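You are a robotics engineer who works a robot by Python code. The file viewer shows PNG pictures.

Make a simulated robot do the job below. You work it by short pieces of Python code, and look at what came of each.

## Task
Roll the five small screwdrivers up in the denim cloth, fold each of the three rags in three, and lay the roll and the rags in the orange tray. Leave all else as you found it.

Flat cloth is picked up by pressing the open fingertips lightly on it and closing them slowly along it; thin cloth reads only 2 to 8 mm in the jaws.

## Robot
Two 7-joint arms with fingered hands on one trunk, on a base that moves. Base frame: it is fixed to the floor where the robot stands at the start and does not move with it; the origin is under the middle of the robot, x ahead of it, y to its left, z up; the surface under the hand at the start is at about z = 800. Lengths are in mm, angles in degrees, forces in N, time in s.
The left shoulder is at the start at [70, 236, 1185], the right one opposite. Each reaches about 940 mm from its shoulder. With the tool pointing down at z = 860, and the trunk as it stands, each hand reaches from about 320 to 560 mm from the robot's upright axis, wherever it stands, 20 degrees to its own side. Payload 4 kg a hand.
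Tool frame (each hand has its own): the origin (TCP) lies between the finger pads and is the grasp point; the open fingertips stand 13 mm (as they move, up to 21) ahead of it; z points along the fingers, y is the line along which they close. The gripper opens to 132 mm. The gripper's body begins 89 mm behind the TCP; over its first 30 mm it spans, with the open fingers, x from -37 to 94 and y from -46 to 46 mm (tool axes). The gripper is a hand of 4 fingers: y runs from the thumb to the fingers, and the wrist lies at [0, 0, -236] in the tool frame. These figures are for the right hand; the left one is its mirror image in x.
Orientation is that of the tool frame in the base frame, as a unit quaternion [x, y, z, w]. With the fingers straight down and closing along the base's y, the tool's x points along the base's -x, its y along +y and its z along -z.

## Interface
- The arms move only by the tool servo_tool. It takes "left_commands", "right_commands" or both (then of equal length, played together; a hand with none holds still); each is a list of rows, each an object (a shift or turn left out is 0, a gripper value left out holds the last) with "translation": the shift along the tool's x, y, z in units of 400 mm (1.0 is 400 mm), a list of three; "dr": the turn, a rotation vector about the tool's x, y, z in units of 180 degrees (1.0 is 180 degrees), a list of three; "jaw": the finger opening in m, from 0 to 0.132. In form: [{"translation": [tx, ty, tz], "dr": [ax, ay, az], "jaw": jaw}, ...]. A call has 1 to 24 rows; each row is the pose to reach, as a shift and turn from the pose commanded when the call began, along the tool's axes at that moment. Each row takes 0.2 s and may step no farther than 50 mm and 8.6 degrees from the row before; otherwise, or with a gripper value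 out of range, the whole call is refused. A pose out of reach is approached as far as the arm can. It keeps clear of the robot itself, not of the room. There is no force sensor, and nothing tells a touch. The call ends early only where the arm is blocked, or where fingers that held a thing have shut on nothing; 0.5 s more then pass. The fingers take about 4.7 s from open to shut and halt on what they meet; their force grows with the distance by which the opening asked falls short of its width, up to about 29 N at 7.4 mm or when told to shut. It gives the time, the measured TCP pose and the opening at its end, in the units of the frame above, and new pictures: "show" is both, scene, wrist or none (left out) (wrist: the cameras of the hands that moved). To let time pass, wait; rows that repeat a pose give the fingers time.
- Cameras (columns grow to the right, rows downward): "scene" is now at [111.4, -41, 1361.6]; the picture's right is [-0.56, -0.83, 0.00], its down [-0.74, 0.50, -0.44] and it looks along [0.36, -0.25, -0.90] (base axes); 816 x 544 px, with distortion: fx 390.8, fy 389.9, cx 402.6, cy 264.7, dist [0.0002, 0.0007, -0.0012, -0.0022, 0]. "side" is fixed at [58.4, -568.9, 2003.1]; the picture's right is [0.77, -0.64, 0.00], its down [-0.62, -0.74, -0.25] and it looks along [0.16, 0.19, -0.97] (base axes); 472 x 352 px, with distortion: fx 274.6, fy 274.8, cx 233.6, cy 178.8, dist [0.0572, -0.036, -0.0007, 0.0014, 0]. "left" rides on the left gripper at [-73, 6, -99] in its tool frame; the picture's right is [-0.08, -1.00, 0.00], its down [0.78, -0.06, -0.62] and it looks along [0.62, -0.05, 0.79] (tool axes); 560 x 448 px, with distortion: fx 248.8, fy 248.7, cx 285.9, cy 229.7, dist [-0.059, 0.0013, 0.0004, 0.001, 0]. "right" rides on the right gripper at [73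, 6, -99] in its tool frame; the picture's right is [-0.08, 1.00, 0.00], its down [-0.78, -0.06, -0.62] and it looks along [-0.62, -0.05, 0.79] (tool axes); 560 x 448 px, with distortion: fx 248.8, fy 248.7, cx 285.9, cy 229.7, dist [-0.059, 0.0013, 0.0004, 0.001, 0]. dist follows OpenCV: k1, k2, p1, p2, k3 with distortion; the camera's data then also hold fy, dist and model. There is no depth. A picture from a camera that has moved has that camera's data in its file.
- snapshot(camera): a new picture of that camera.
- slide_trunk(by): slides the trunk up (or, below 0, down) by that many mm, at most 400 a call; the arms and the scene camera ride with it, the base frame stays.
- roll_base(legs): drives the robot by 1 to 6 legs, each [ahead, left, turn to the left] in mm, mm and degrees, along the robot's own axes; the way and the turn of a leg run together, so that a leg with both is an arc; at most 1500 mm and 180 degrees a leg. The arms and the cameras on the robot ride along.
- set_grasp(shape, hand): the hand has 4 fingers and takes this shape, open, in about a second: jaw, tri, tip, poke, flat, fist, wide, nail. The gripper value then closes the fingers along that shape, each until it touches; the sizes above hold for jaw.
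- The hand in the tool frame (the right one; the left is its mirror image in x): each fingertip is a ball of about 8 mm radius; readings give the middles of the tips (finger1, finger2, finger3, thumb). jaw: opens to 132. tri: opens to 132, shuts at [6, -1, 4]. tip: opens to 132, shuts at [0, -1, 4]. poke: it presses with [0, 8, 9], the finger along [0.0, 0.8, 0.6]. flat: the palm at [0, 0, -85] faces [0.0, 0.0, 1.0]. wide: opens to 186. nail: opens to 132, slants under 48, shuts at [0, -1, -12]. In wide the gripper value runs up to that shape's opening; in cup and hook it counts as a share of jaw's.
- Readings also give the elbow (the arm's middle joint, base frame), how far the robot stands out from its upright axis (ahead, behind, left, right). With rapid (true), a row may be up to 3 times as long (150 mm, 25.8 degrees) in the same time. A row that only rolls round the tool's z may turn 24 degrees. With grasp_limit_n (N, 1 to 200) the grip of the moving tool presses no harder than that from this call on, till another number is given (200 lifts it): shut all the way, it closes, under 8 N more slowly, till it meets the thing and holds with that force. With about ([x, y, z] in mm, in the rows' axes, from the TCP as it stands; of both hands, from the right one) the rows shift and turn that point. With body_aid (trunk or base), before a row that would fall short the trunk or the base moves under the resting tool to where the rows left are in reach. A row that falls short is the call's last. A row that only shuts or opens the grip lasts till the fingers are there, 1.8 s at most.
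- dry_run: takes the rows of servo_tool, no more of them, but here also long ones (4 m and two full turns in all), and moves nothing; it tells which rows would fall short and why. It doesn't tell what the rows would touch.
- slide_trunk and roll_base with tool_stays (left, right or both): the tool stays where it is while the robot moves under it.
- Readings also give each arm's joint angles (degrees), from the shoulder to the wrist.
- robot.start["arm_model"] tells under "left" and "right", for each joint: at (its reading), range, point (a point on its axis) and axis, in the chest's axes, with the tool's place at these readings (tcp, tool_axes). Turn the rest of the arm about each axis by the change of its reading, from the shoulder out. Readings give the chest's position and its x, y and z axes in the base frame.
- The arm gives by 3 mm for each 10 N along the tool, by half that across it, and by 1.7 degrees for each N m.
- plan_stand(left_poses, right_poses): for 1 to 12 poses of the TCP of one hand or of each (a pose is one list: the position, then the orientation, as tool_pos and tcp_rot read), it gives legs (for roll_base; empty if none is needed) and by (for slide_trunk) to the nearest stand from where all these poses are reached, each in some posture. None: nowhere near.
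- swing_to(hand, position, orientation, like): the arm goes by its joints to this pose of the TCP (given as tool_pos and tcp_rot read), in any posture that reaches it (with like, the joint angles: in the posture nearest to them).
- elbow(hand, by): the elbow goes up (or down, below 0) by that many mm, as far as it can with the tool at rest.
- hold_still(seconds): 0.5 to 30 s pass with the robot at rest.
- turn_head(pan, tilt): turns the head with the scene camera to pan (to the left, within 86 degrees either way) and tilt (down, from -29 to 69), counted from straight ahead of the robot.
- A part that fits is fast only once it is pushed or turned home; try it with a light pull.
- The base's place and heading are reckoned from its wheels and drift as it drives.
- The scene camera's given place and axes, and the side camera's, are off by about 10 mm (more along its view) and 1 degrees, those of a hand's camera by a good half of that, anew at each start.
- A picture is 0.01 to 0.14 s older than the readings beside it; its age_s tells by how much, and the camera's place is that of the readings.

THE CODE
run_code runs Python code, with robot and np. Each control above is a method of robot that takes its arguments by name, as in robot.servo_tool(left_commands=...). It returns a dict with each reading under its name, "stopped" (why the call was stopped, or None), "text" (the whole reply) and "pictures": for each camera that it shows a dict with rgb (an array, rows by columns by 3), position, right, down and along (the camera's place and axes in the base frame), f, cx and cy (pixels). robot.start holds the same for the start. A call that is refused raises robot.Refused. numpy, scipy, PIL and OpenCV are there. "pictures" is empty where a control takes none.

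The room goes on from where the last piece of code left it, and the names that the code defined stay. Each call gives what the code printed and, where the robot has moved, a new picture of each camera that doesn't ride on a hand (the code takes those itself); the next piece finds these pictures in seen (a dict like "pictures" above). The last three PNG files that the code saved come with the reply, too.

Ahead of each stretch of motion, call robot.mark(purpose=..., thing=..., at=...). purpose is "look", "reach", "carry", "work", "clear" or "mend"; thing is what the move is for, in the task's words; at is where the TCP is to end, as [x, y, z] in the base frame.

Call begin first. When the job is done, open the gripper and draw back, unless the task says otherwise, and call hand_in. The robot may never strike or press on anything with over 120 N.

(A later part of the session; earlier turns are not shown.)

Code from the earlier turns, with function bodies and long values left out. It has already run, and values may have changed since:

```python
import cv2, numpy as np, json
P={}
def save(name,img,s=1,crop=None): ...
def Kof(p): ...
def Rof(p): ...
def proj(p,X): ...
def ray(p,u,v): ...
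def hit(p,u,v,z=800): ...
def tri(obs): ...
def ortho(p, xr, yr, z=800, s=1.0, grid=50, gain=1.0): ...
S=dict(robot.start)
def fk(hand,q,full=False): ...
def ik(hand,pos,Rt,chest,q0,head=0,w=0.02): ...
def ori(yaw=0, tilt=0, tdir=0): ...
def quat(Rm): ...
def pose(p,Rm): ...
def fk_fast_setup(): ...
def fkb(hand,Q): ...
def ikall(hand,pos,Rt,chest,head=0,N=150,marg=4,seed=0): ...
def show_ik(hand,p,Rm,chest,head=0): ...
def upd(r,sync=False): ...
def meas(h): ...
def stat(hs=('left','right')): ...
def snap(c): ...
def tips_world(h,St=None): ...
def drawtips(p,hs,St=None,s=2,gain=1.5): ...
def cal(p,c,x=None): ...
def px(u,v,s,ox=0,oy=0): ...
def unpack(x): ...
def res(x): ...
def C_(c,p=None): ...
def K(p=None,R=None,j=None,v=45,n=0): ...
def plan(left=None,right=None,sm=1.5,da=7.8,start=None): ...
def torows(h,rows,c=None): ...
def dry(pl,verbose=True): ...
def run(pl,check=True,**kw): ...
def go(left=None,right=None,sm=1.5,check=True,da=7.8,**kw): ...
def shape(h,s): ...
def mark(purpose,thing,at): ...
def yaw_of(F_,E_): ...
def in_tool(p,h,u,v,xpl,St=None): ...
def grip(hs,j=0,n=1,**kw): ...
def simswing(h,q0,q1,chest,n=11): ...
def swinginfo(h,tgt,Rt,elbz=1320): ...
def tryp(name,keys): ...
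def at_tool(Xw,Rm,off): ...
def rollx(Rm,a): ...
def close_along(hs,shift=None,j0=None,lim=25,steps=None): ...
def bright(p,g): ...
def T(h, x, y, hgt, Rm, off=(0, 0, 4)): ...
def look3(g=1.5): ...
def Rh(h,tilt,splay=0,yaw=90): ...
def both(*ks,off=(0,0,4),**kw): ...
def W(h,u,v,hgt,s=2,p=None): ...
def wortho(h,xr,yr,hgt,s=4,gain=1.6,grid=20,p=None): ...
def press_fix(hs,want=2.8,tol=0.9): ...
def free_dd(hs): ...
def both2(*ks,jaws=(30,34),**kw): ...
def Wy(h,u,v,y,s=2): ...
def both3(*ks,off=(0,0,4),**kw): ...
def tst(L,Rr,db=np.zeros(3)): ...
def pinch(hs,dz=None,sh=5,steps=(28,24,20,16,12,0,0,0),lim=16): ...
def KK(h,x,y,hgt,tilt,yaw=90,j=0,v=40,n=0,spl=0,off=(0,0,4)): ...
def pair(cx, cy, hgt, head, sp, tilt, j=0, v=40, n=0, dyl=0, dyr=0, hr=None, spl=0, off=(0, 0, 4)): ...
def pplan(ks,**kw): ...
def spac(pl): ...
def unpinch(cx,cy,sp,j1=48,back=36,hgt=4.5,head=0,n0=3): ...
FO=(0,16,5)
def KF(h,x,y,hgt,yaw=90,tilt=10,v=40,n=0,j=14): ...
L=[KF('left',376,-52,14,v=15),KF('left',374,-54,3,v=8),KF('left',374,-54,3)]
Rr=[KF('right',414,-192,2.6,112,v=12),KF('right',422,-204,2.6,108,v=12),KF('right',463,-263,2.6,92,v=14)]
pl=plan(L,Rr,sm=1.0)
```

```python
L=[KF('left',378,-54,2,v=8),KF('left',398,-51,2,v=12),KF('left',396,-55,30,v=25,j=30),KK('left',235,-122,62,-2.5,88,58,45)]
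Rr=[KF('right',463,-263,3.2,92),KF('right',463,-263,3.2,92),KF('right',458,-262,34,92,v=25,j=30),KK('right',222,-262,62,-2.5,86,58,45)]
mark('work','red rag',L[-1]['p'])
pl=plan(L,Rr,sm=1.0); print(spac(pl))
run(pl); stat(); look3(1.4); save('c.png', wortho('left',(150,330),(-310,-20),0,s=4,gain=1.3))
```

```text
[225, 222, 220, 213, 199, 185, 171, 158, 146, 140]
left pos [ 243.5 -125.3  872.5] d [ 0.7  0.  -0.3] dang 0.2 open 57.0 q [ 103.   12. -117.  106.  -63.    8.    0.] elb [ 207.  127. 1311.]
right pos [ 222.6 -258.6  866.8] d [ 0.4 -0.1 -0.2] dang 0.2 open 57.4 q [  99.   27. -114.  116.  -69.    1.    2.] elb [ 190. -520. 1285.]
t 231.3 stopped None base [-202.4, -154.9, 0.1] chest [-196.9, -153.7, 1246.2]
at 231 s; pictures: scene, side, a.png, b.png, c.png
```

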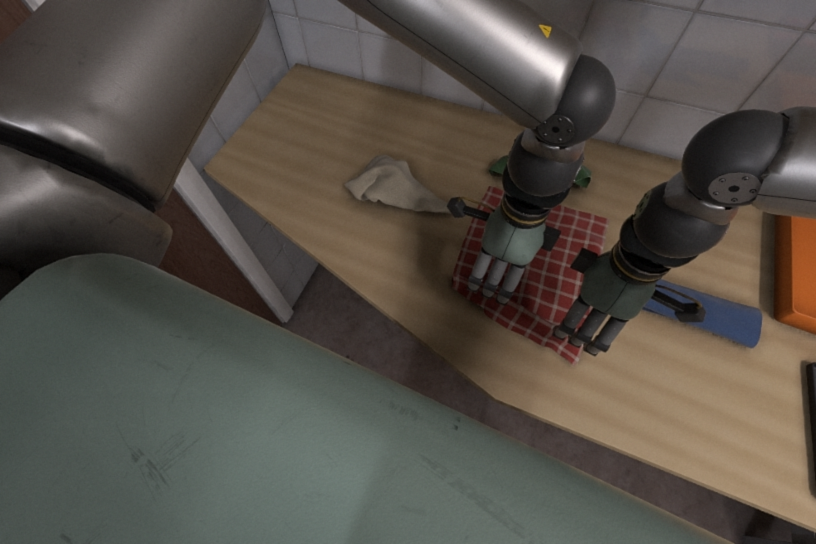

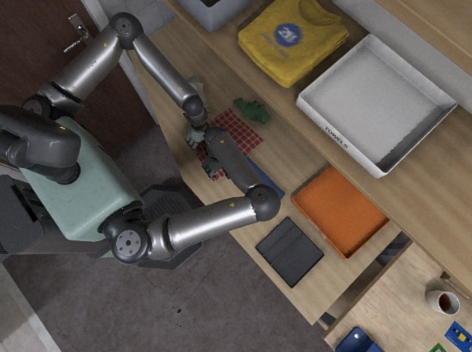

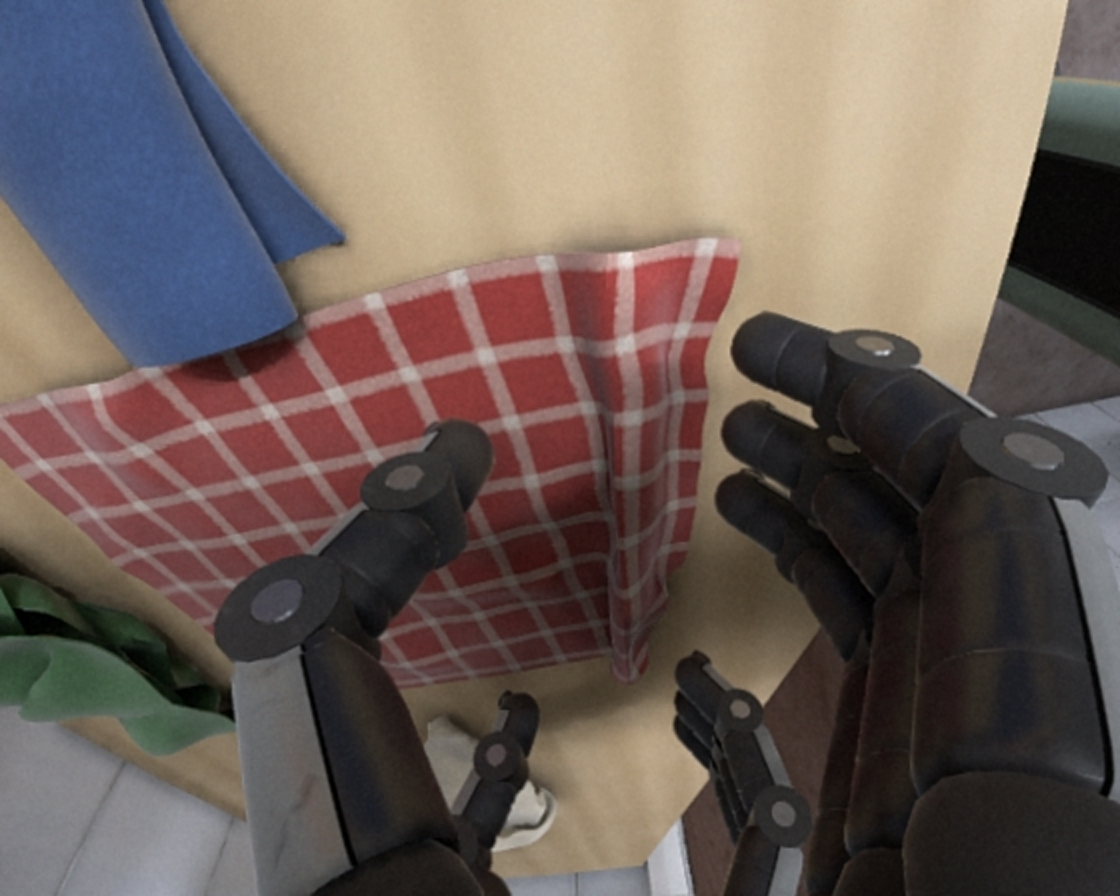

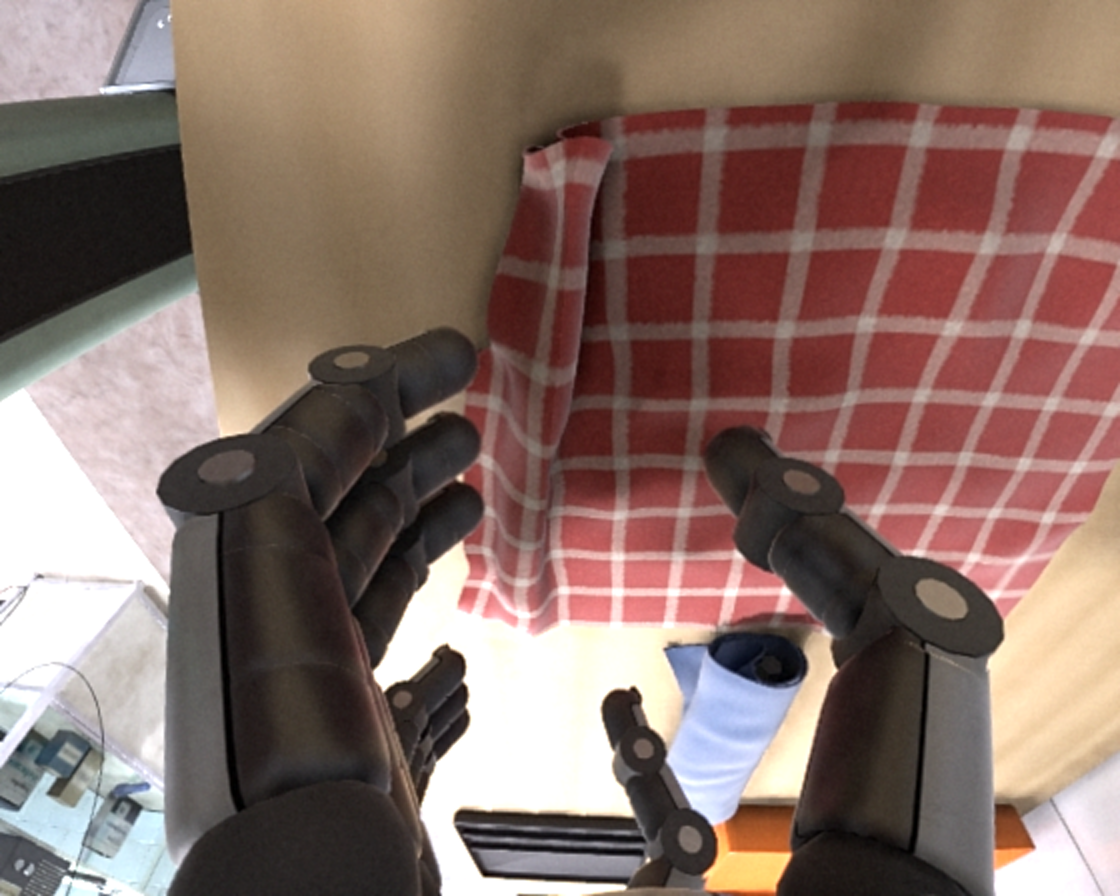

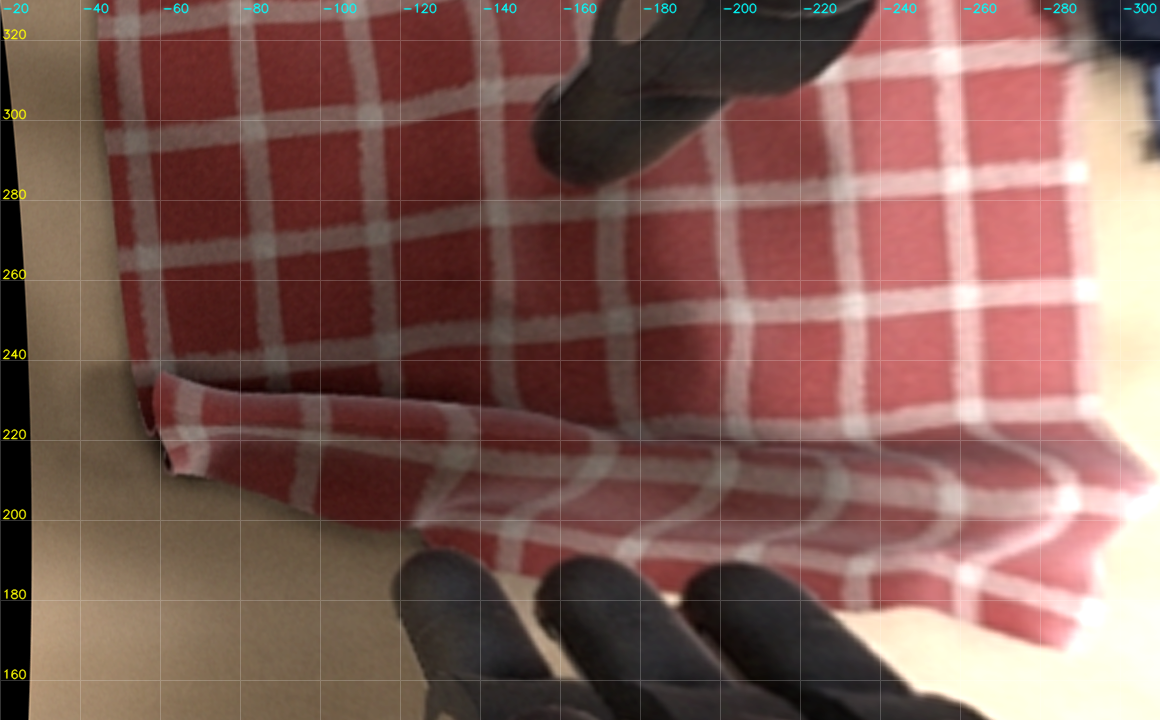

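```python
def spread(h,xf,y,yaw,j0,j1,hgt,n=6,tilt=-1.5):
    # fingers start at xf,y ; thumb stays put
    d=np.array([np.cos(np.radians(yaw-90)),np.sin(np.radians(yaw-90))]); c=np.array([xf,y])+d*(j0/2+8)
    ks=[KK(h,*c,20,tilt,yaw,j0,30),KK(h,*c,hgt,tilt,yaw,j0,8),KK(h,*c,hgt,tilt,yaw,j0,8,0.6)]
    for i in range(1,n+1):
        j=j0+(j1-j0)*i/n; ks.append(KK(h,*(c-d*(j-j0)/2),hgt,tilt,yaw,j,30,1))
    return ks
L=spread('left',193,-141,95,57,96,2.0,7); Rr=spread('right',182,-277,90,57,84,3.0,7)
mark('work','red rag',L[-1]['p'])
pl=plan(L,Rr,sm=0.7); print(spac(pl))
run(pl); stat(); look3(1.4); save('c.png', wortho('left',(120,300),(-310,-20),0,s=4,gain=1.3)); print(S['left_fingertips'],S['right_fingertips'])
```

```text
[140, 139, 139, 139, 139, 139, 139, 138, 138, 138, 138, 137, 137]
left pos [ 218.2 -143.6  814.1] d [ 0.5 -0.8  1.3] dang 0.5 open 99.2 q [  95.    8. -119.  104.  -62.   -1.   10.] elb [ 214.  105. 1264.]
right pos [ 206.9 -272.6  812.5] d [1.8 0.9 4.5] dang 0.8 open 88.9 q [  94.   28. -119.  117.  -64.   -8.   -4.] elb [ 191. -524. 1254.]
t 234.4 stopped None base [-202.4, -154.9, 0.1] chest [-199.5, -153.9, 1246.2]
[[-22.7, 56.2, 5.3], [-0.3, 57.4, 5.1], [23.0, 58.5, 4.8], [-0.2, -62.7, 2.8]] [[23.1, 51.7, 4.9], [0.1, 50.8, 4.7], [-22.7, 51.8, 5.4], [-0.7, -58.7, 2.3]]
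at 236 s; pictures: scene, side, a.png, b.png, c.png
```

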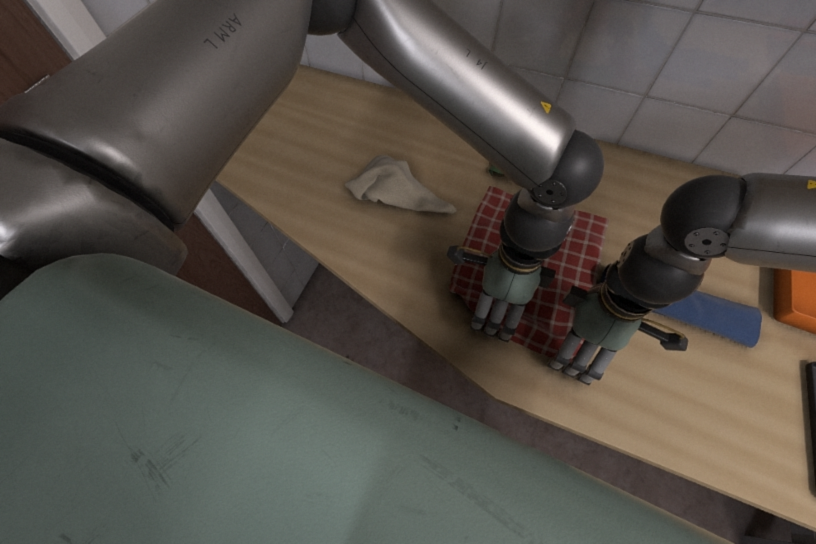

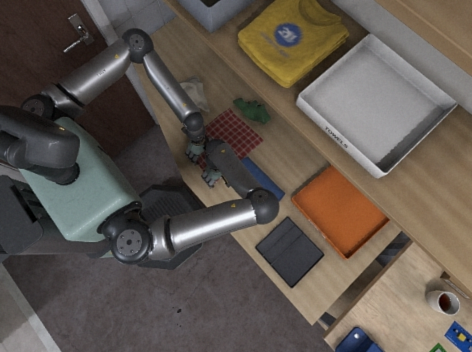

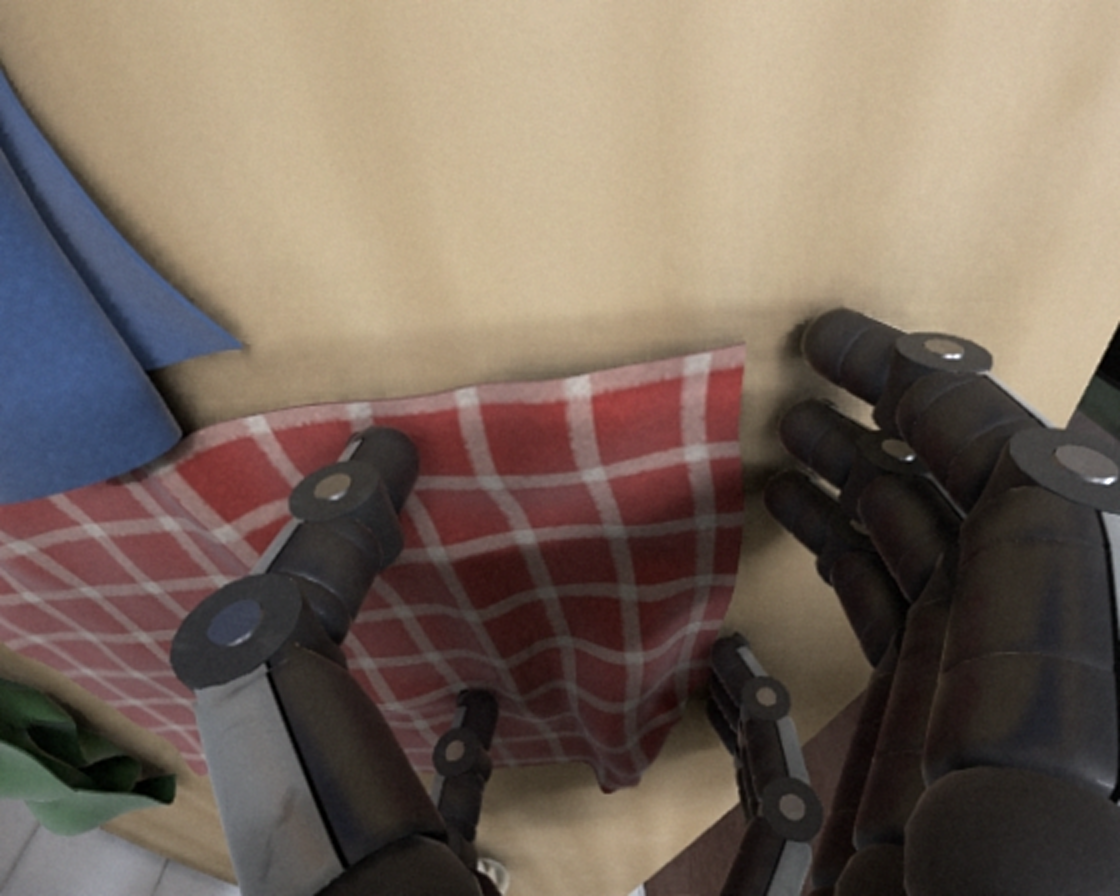

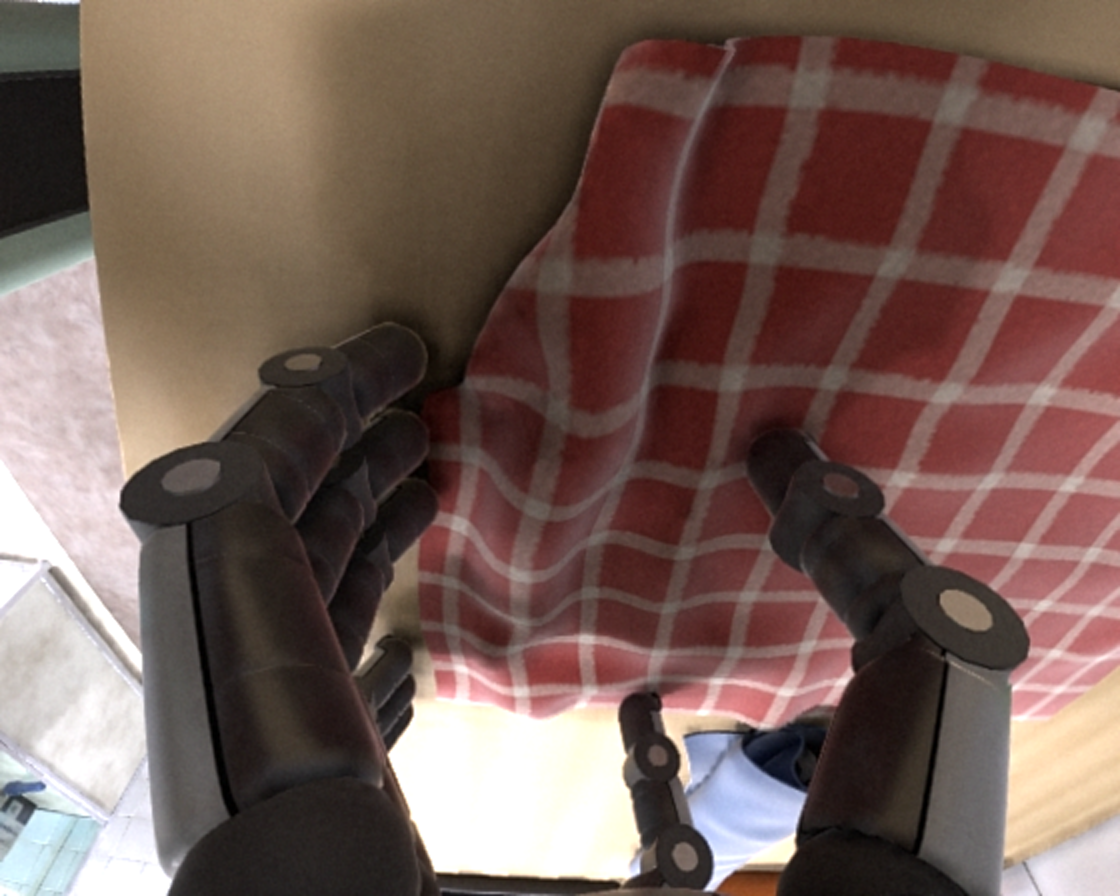

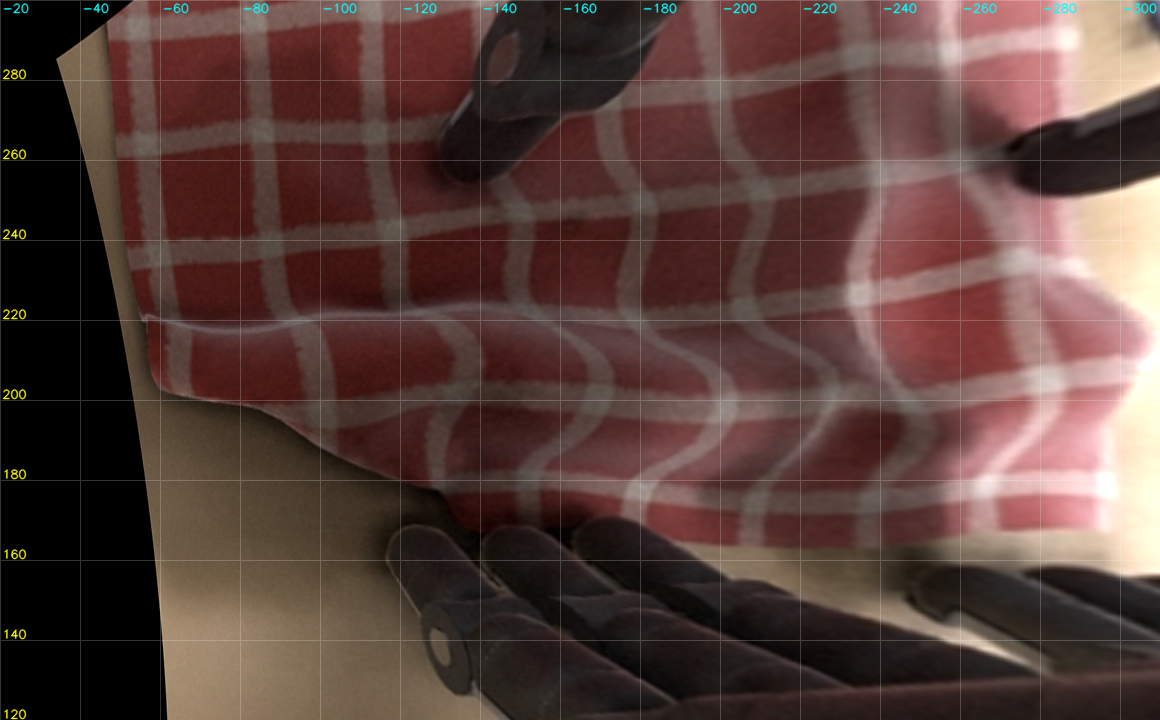

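```python
L=[KK('left',212,-139,22,-1.5,95,80,16),KK('left',222,-131,20,-1.5,95,68,16,2)]
L+=[KK('left',222,-131,0.8,-1.5,95,68,8),KK('left',222,-131,0.8,-1.5,95,68,8,0.6)]
for i in range(1,6): L.append(KK('left',222-3.0*i,-131+2.0*i,0.8,-1.5,95,68+5.2*i,30,1))
mark('work','red rag',L[-1]['p'])
go(left=L,sm=0.7); stat(); look3(1.4); save('c.png', wortho('left',(120,300),(-310,-20),0,s=4,gain=1.3))
```

```text
STOPPED time_s: 237.7
left_tool_pos: [229.5, -135.5, 828.3]
left_tcp_rot: [0.737, -0.675, -0.011, 0.01]
left_opening: 67.3
left_shape: jaw
left_fingertips: [[-23.6, 42.5, 4.3], [0.0, 42.7, 4.9], [22.9, 42.0, 5.6], [0.2, -43.7, 3.7]]
left_joint angles: [97.4, 9.4, -118.6, 104.6, -61.6, 2.0, 8.2]
left_elbow: [212.8, 113.1, 1277.2]
right_tool_pos: [208.4, -272.7, 813.4]
right_tcp_rot: [-0.707, 0.708, 0.002, -0.001]
right_opening: 82.8
right_shape: jaw
right_fingertips: [[23.4, 50.1, 5.4], [-0.2, 50.1, 5.0], [-23.0, 50.8, 5.1], [0.2, -48.7, 4.3]]
right_joint angles: [94.1, 27.7, -118.9, 117.2, -64.0, -8.7, -3.0]
right_elbow: [190.9, -523.8, 1254.9]
left joints allow a turn about the tool's z of: [190.0, -170.0]
trunk travel left (down, up): [-727.0, 213.0]
robot x, y, heading: [-202.4, -154.9, 0.1]
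stands out: [510.0, 290.0, 340.0, 450.0]
chest position: [-197.1, -154.4, 1247.2]
chest axes: [[1.0, 0.0052, -0.0039], [-0.0052, 1.0, 0.0006], [0.0039, -0.0006, 1.0]]
head pan, tilt: [25.0, 60.1]
stopped in row 4 (left hand): the held thing left the tool; the commanded pose is now the measured one
Traceback (most recent call last):
  File "code96", line 5, in <module>
    go(left=L,sm=0.7); stat(); look3(1.4); save('c.png', wortho('left',(120,300),(-310,-20),0,s=4,gain=1.3))
    ~~^^^^^^^^^^^^^^^
  File "code10", line 52, in go
    def go(left=None,right=None,sm=1.5,check=True,da=7.8,**kw): return run(plan(left,right,sm,da),check,**kw)
                                                                       ~~~^^^^^^^^^^^^^^^^^^^^^^^^^^^^^^^^^^^
  File "code10", line 50, in run
    raise RuntimeError('stopped')
RuntimeError: stopped
at 238 s; pictures: scene, side
```

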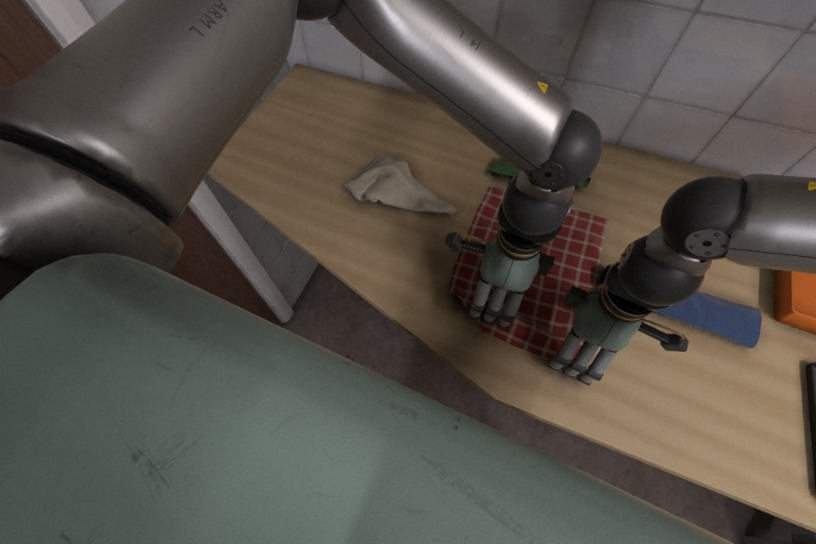

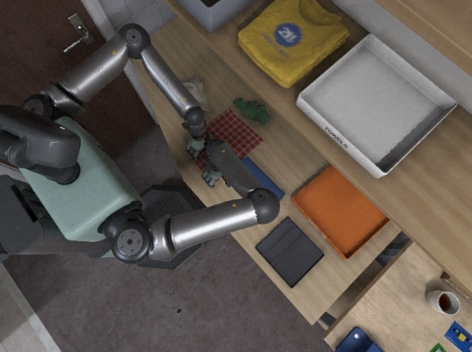

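```python
snap('left'); save('a.png',bright(P['left'],1.4),2)
L=[KK('left',222,-131,0.8,-1.5,95,68,8),KK('left',222,-131,0.8,-1.5,95,68,8,0.6)]
for i in range(1,6): L.append(KK('left',222-3.0*i,-131+2.0*i,0.8,-1.5,95,68+5.2*i,30,1))
go(left=L,sm=0.7); stat(); snap('left'); save('b.png',bright(P['left'],1.4),2); save('c.png', wortho('left',(120,300),(-310,-20),0,s=4,gain=1.3))
```

```text
left pos [ 215.1 -125.5  815. ] d [ 0.3 -1.2  3.4] dang 0.6 open 97.3 q [  96.   11. -120.  108.  -61.   -2.    9.] elb [ 213.  122. 1268.]
right pos [ 207.7 -272.4  813.3] d [2.6 1.1 5.3] dang 1.3 open 84.4 q [  94.   28. -119.  117.  -64.   -9.   -3.] elb [ 191. -524. 1255.]
t 240.0 stopped None base [-202.4, -154.9, 0.1] chest [-198.5, -154.4, 1247.3]
at 240 s; pictures: scene, side, a.png, b.png, c.png
```

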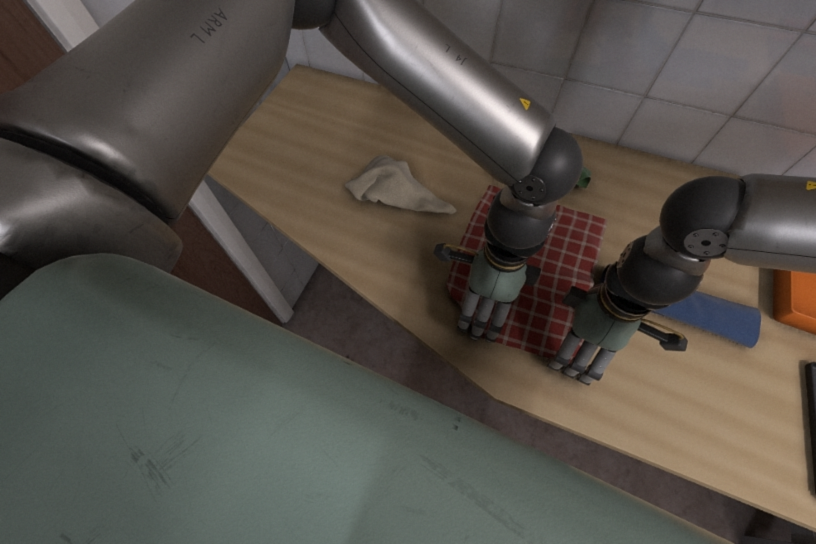

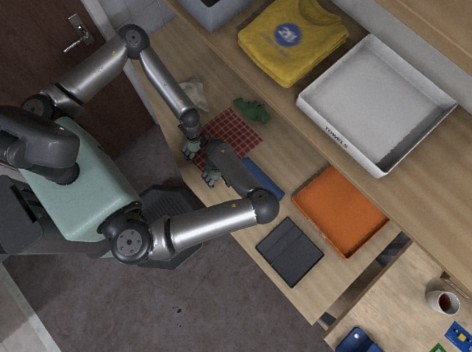

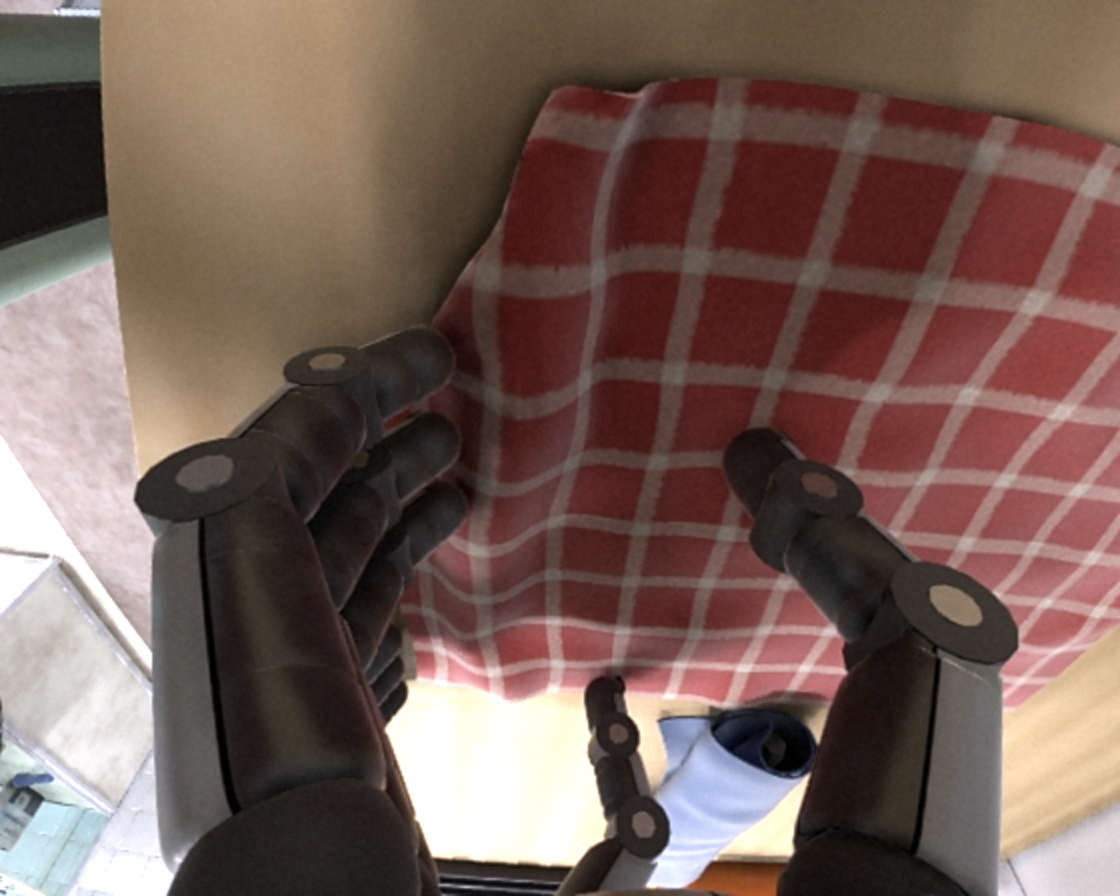

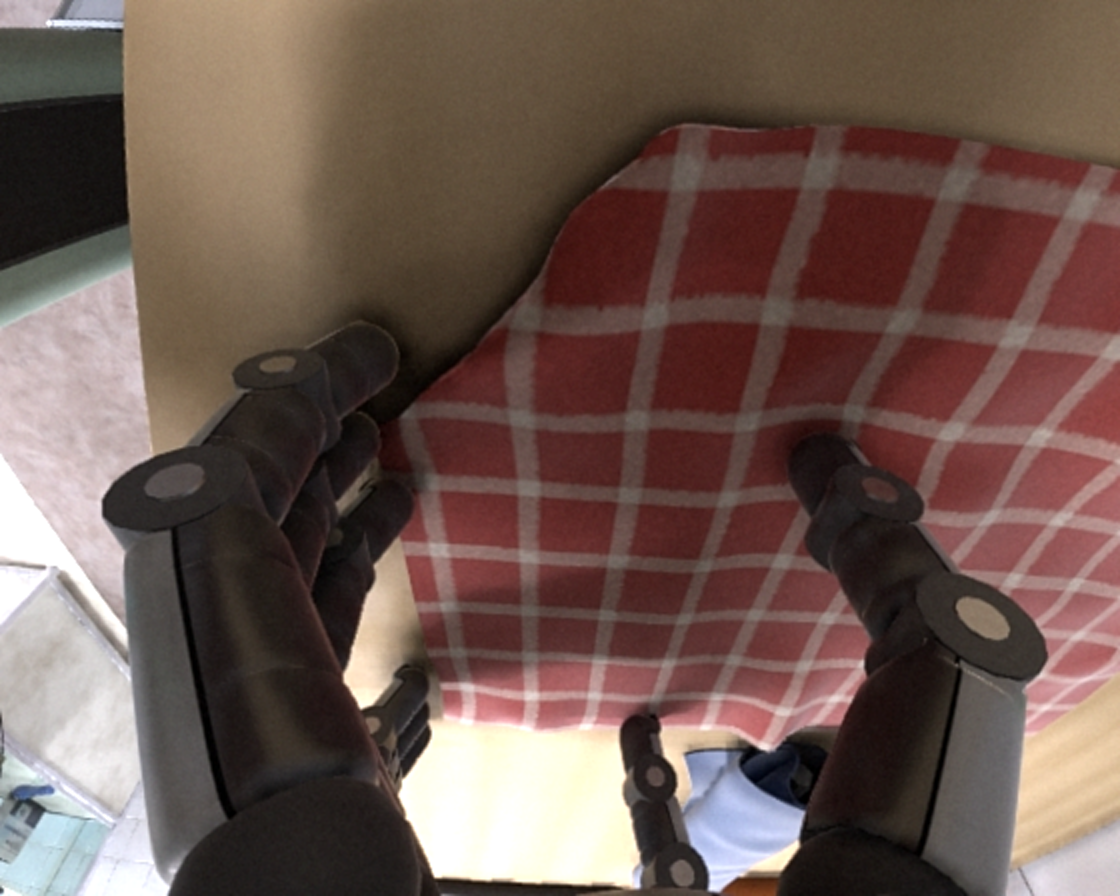

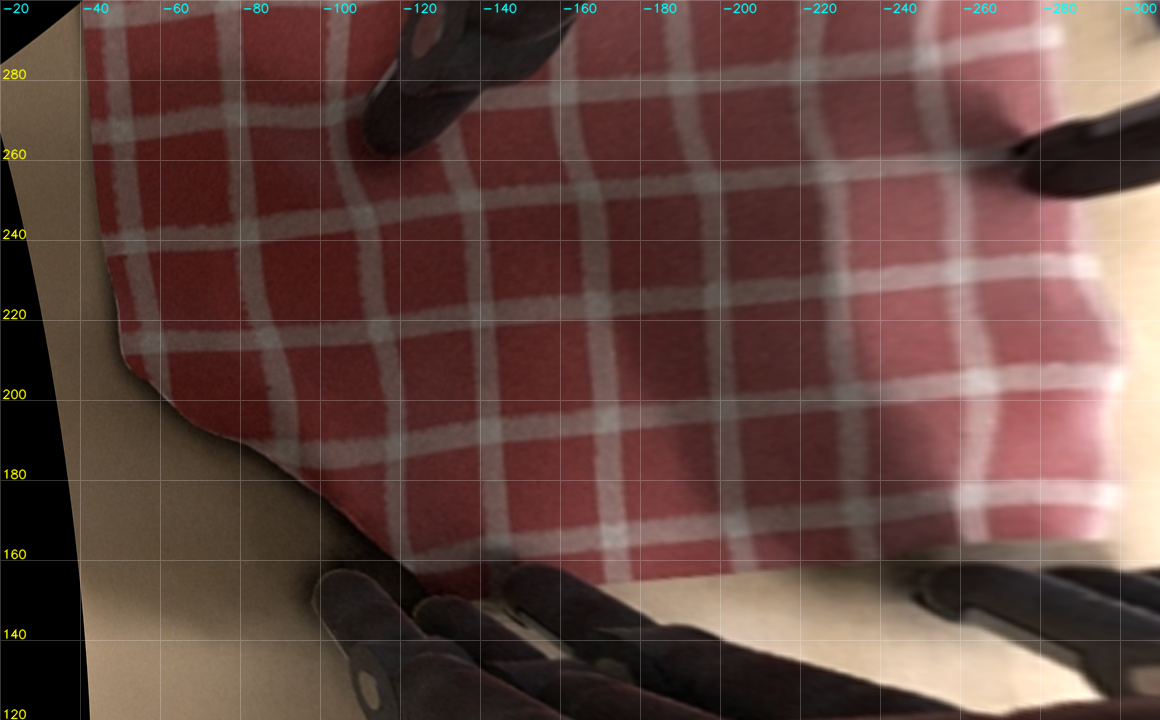

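```python
L=[KK('left',208,-121,25,-1.5,95,94,18),KK('left',362,-66,72,-3.5,94,50,45)]
Rr=[KK('right',205,-277,25,-1.5,90,84,18),KK('right',375,-248,72,-3.5,94,50,45)]
mark('reach','red rag',L[-1]['p'])
try: go(L,Rr)
except RuntimeError as e: print(e)
stat(); look3(1.4); save('c.png', ortho(C_('scene'),(110,520),(-330,40),z=806,s=2.6,gain=1.5))
```

```text
STOPPED time_s: 241.7
left_tool_pos: [318.7, -87.3, 867.9]
left_tcp_rot: [0.733, -0.68, -0.014, 0.018]
left_opening: 54.0
left_shape: jaw
left_fingertips: [[-23.0, 34.3, 4.5], [-0.3, 35.8, 5.4], [23.2, 35.0, 6.2], [0.6, -37.6, 4.1]]
left_joint angles: [102.4, 14.1, -120.3, 92.9, -62.4, 13.0, -7.8]
left_elbow: [205.0, 142.1, 1305.9]
right_tool_pos: [320.8, -253.2, 869.5]
right_tcp_rot: [0.724, -0.69, -0.01, 0.009]
right_opening: 49.8
right_shape: jaw
right_fingertips: [[22.6, 32.1, 4.5], [-0.5, 31.6, 4.3], [-22.8, 32.8, 5.7], [0.1, -34.7, 2.4]]
right_joint angles: [99.2, 21.3, -115.0, 95.5, -68.1, 7.9, -18.9]
right_elbow: [201.1, -486.9, 1288.0]
left joints allow a turn about the tool's z of: [180.0, -190.0]
right joints allow a turn about the tool's z of: [190.0, -160.0]
trunk travel left (down, up): [-727.0, 213.0]
robot x, y, heading: [-202.4, -154.9, 0.1]
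stands out: [600.0, 290.0, 370.0, 420.0]
chest position: [-197.3, -154.2, 1247.2]
chest axes: [[1.0, 0.0051, -0.0037], [-0.0051, 1.0, 0.0004], [0.0037, -0.0004, 1.0]]
head pan, tilt: [25.0, 60.1]
stopped in row 5 (left hand): the held thing left the tool; the commanded pose is now the measured one
stopped
left pos [318.7 -87.3 867.9] d [0. 0. 0.] dang 0.0 open 54.0 q [ 102.   14. -120.   93.  -62.   13.   -8.] elb [ 205.  142. 1306.]
right pos [ 320.8 -253.2  869.5] d [0. 0. 0.] dang 0.0 open 49.8 q [  99.   21. -115.   96.  -68.    8.  -19.] elb [ 201. -487. 1288.]
t 241.7 stopped stopped in row 5 (left hand): the held thing left the tool; the commanded pose is now the measured one base [-202.4, -154.9, 0.1] chest [-197.3, -154.2, 1247.2]
at 242 s; pictures: scene, side, a.png, b.png, c.png
```

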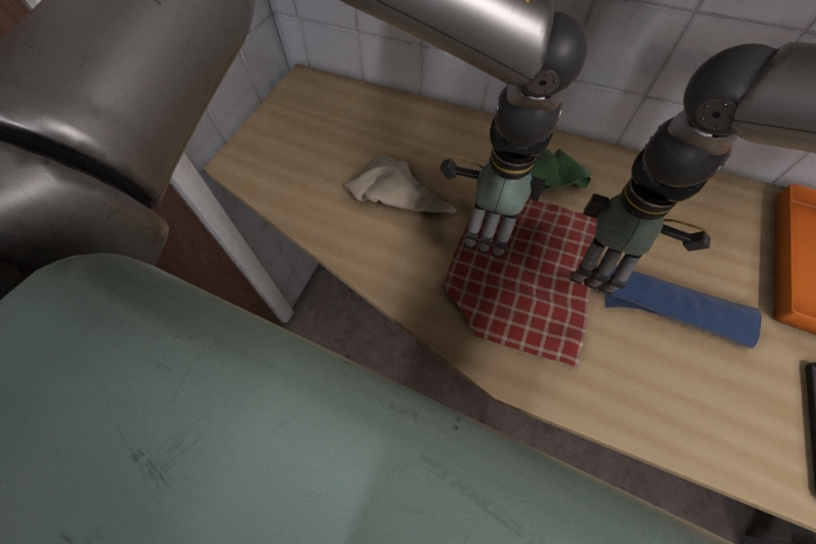

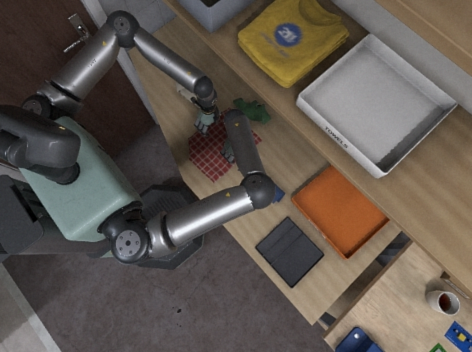

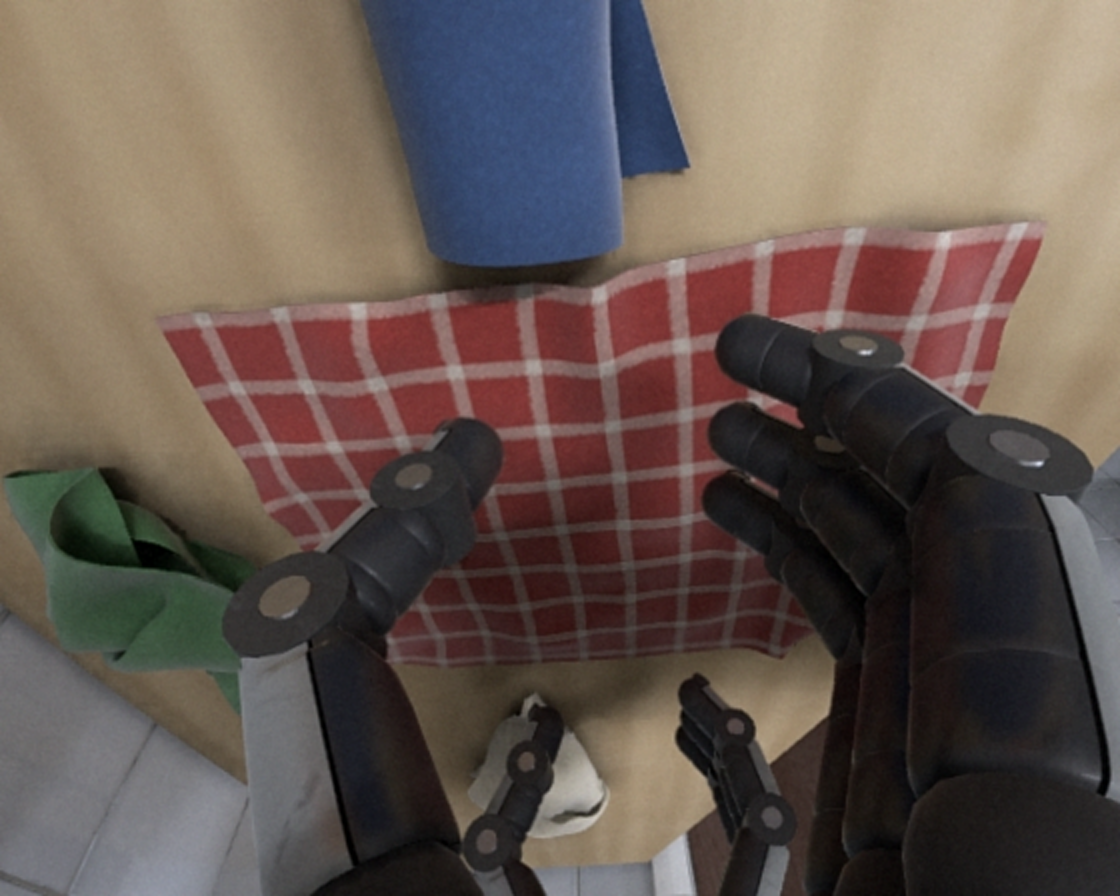

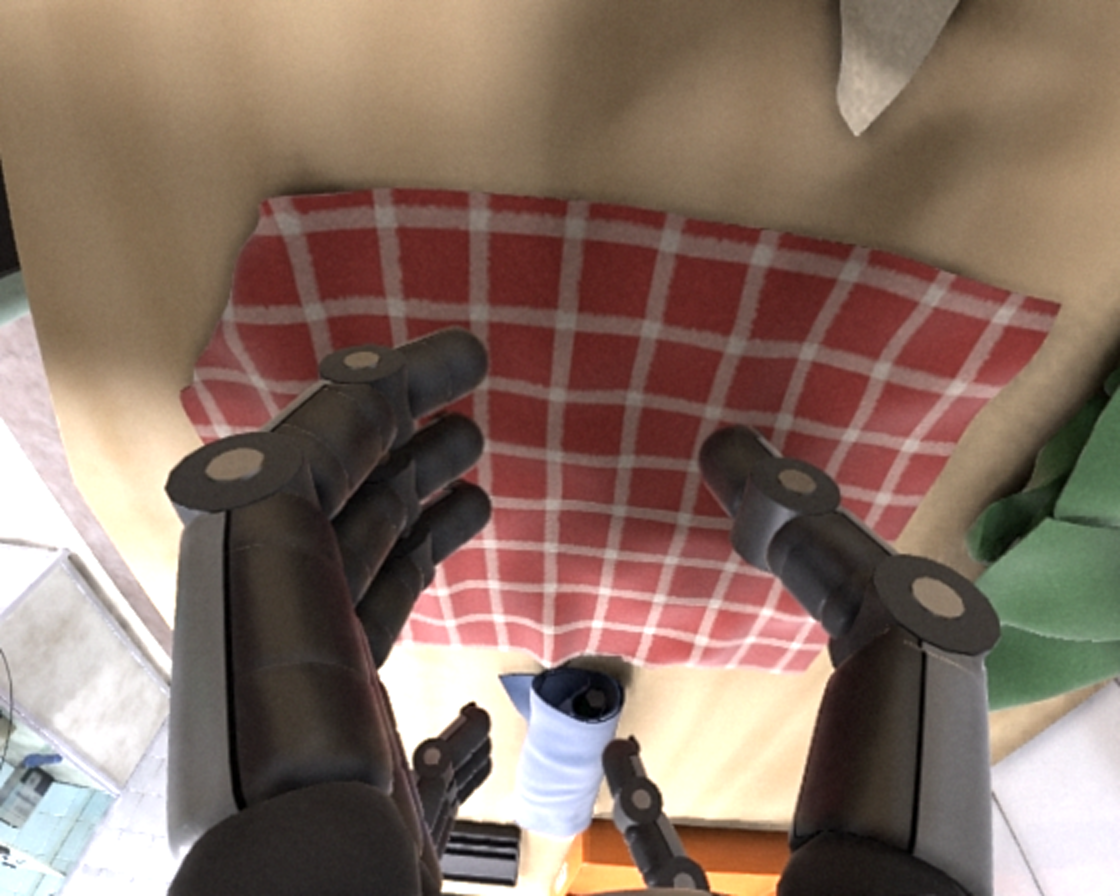

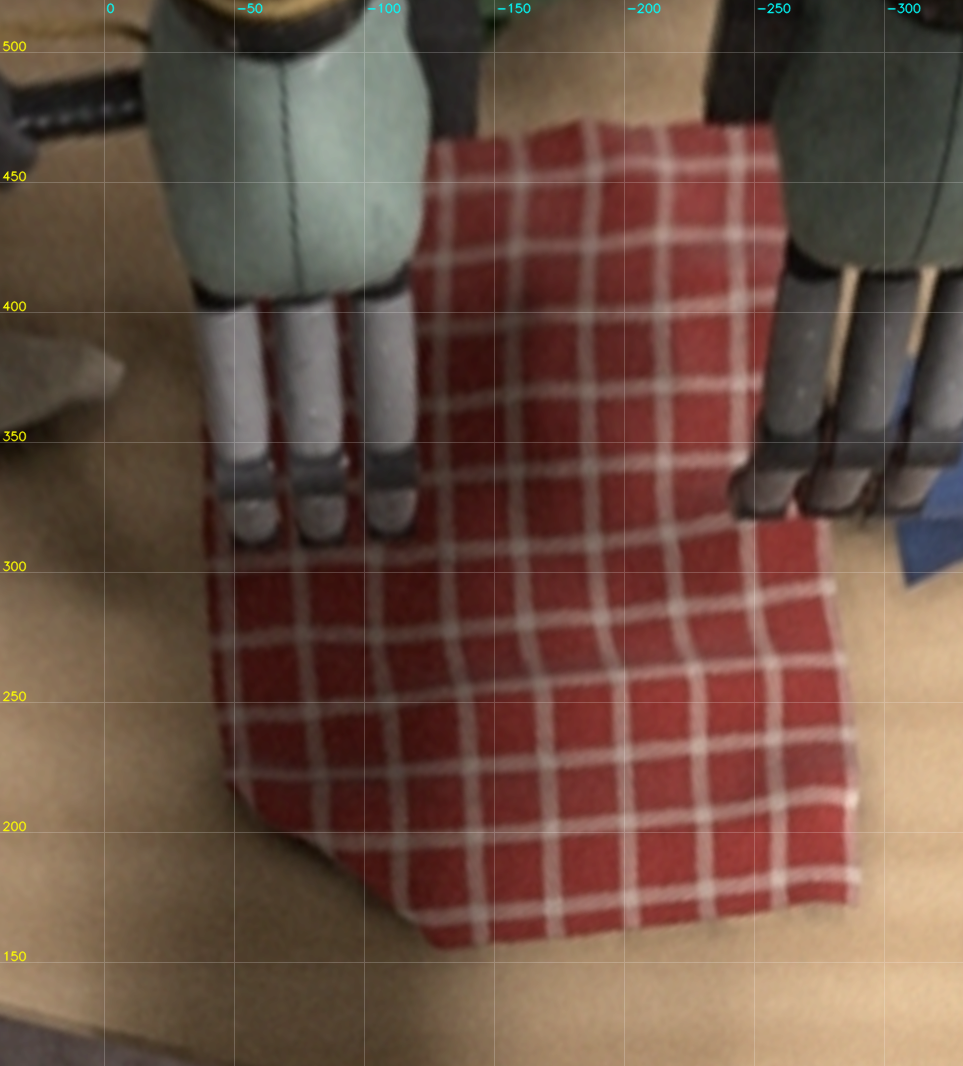

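```python
save('a.png', wortho('right',(140,500),(-310,-130),0,s=3.2,gain=1.6))
save('b.png', wortho('left',(140,500),(-200,-10),0,s=3.2,gain=1.3))
print(W('left',1061,305,0),W('left',765,265,0),W('left',720,415,0),W('right',158,317,0),W('right',440,300,0),W('right',455,372,0),W('right',1045,223,0))
```

```text
[460.3 -40.8   0. ] [358.2 -46.8   0. ] [ 361.7 -102.6    0. ] [ 472.8 -274.6    0. ] [ 371.5 -273.5    0. ] [ 371.3 -246.1    0. ] [ 169.3 -293.6    0. ]
at 242 s; pictures: a.png, b.png
```

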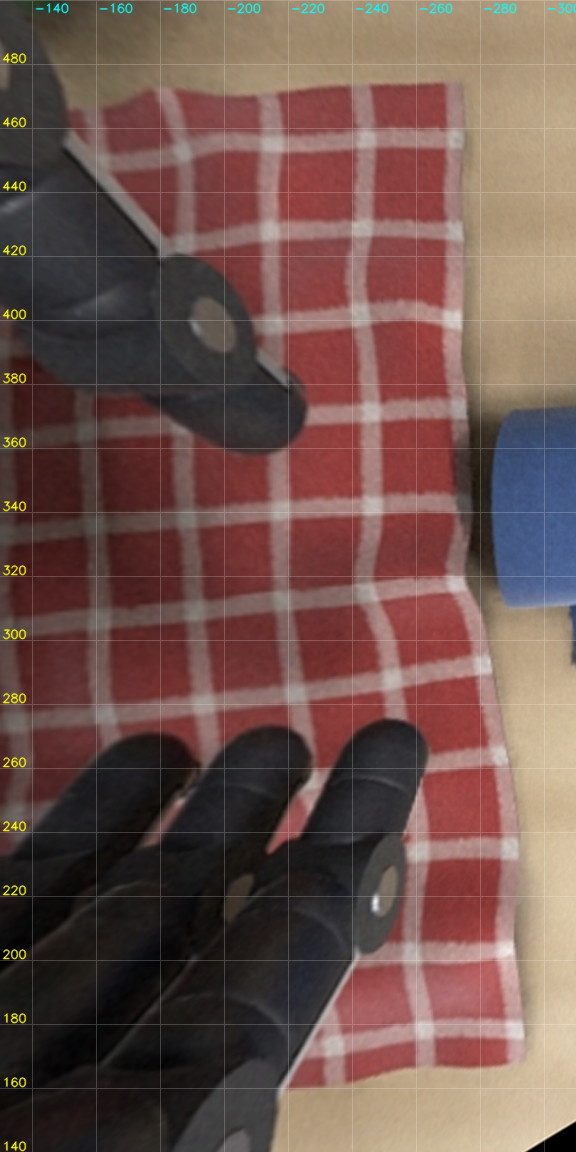

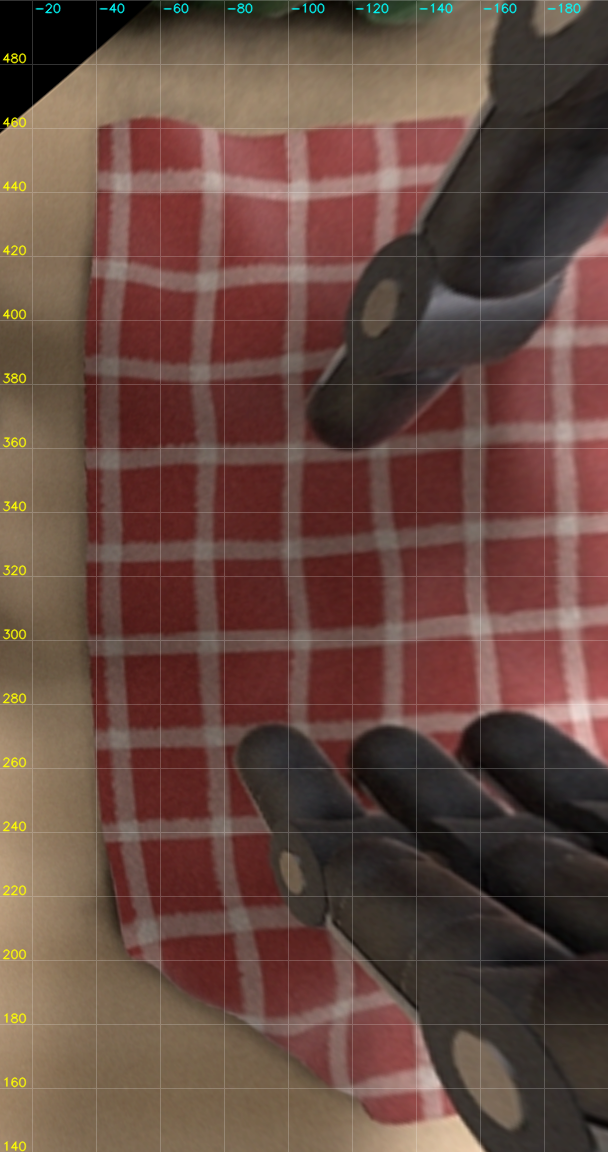

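```python
L=[KK('left',357,-66,22,-3.5,94,44,35),KK('left',358,-66,2.0,-3.5,94,44,8)]
Rr=[KK('right',368,-241,34,-3.5,94,44,35),KK('right',371.5,-242,3.5,-3.5,94,44,10)]
mark('reach','red rag',L[-1]['p'])
go(L,Rr,sm=1.2); stat(); look3(1.4); print(S['left_fingertips'],S['right_fingertips'])
```

```text
left pos [366.9 -68.9 817. ] d [1.  0.4 4.2] dang 0.6 open 44.8 q [  96.   10. -125.   77.  -59.   16.  -18.] elb [ 213.  121. 1268.]
right pos [ 373.3 -237.6  813.1] d [1.6 0.9 4.6] dang 0.7 open 44.8 q [  92.   12. -119.   74.  -64.   12.  -30.] elb [ 215. -433. 1247.]
t 243.3 stopped None base [-202.4, -154.9, 0.1] chest [-198.9, -153.6, 1247.8]
[[-23.1, 29.6, 4.3], [-0.2, 30.1, 5.3], [23.5, 30.4, 5.1], [0.6, -29.7, 2.6]] [[23.8, 30.2, 4.7], [-0.3, 30.5, 5.0], [-23.0, 29.8, 5.4], [-0.3, -29.6, 3.0]]
at 243 s; pictures: scene, side, a.png, b.png
```

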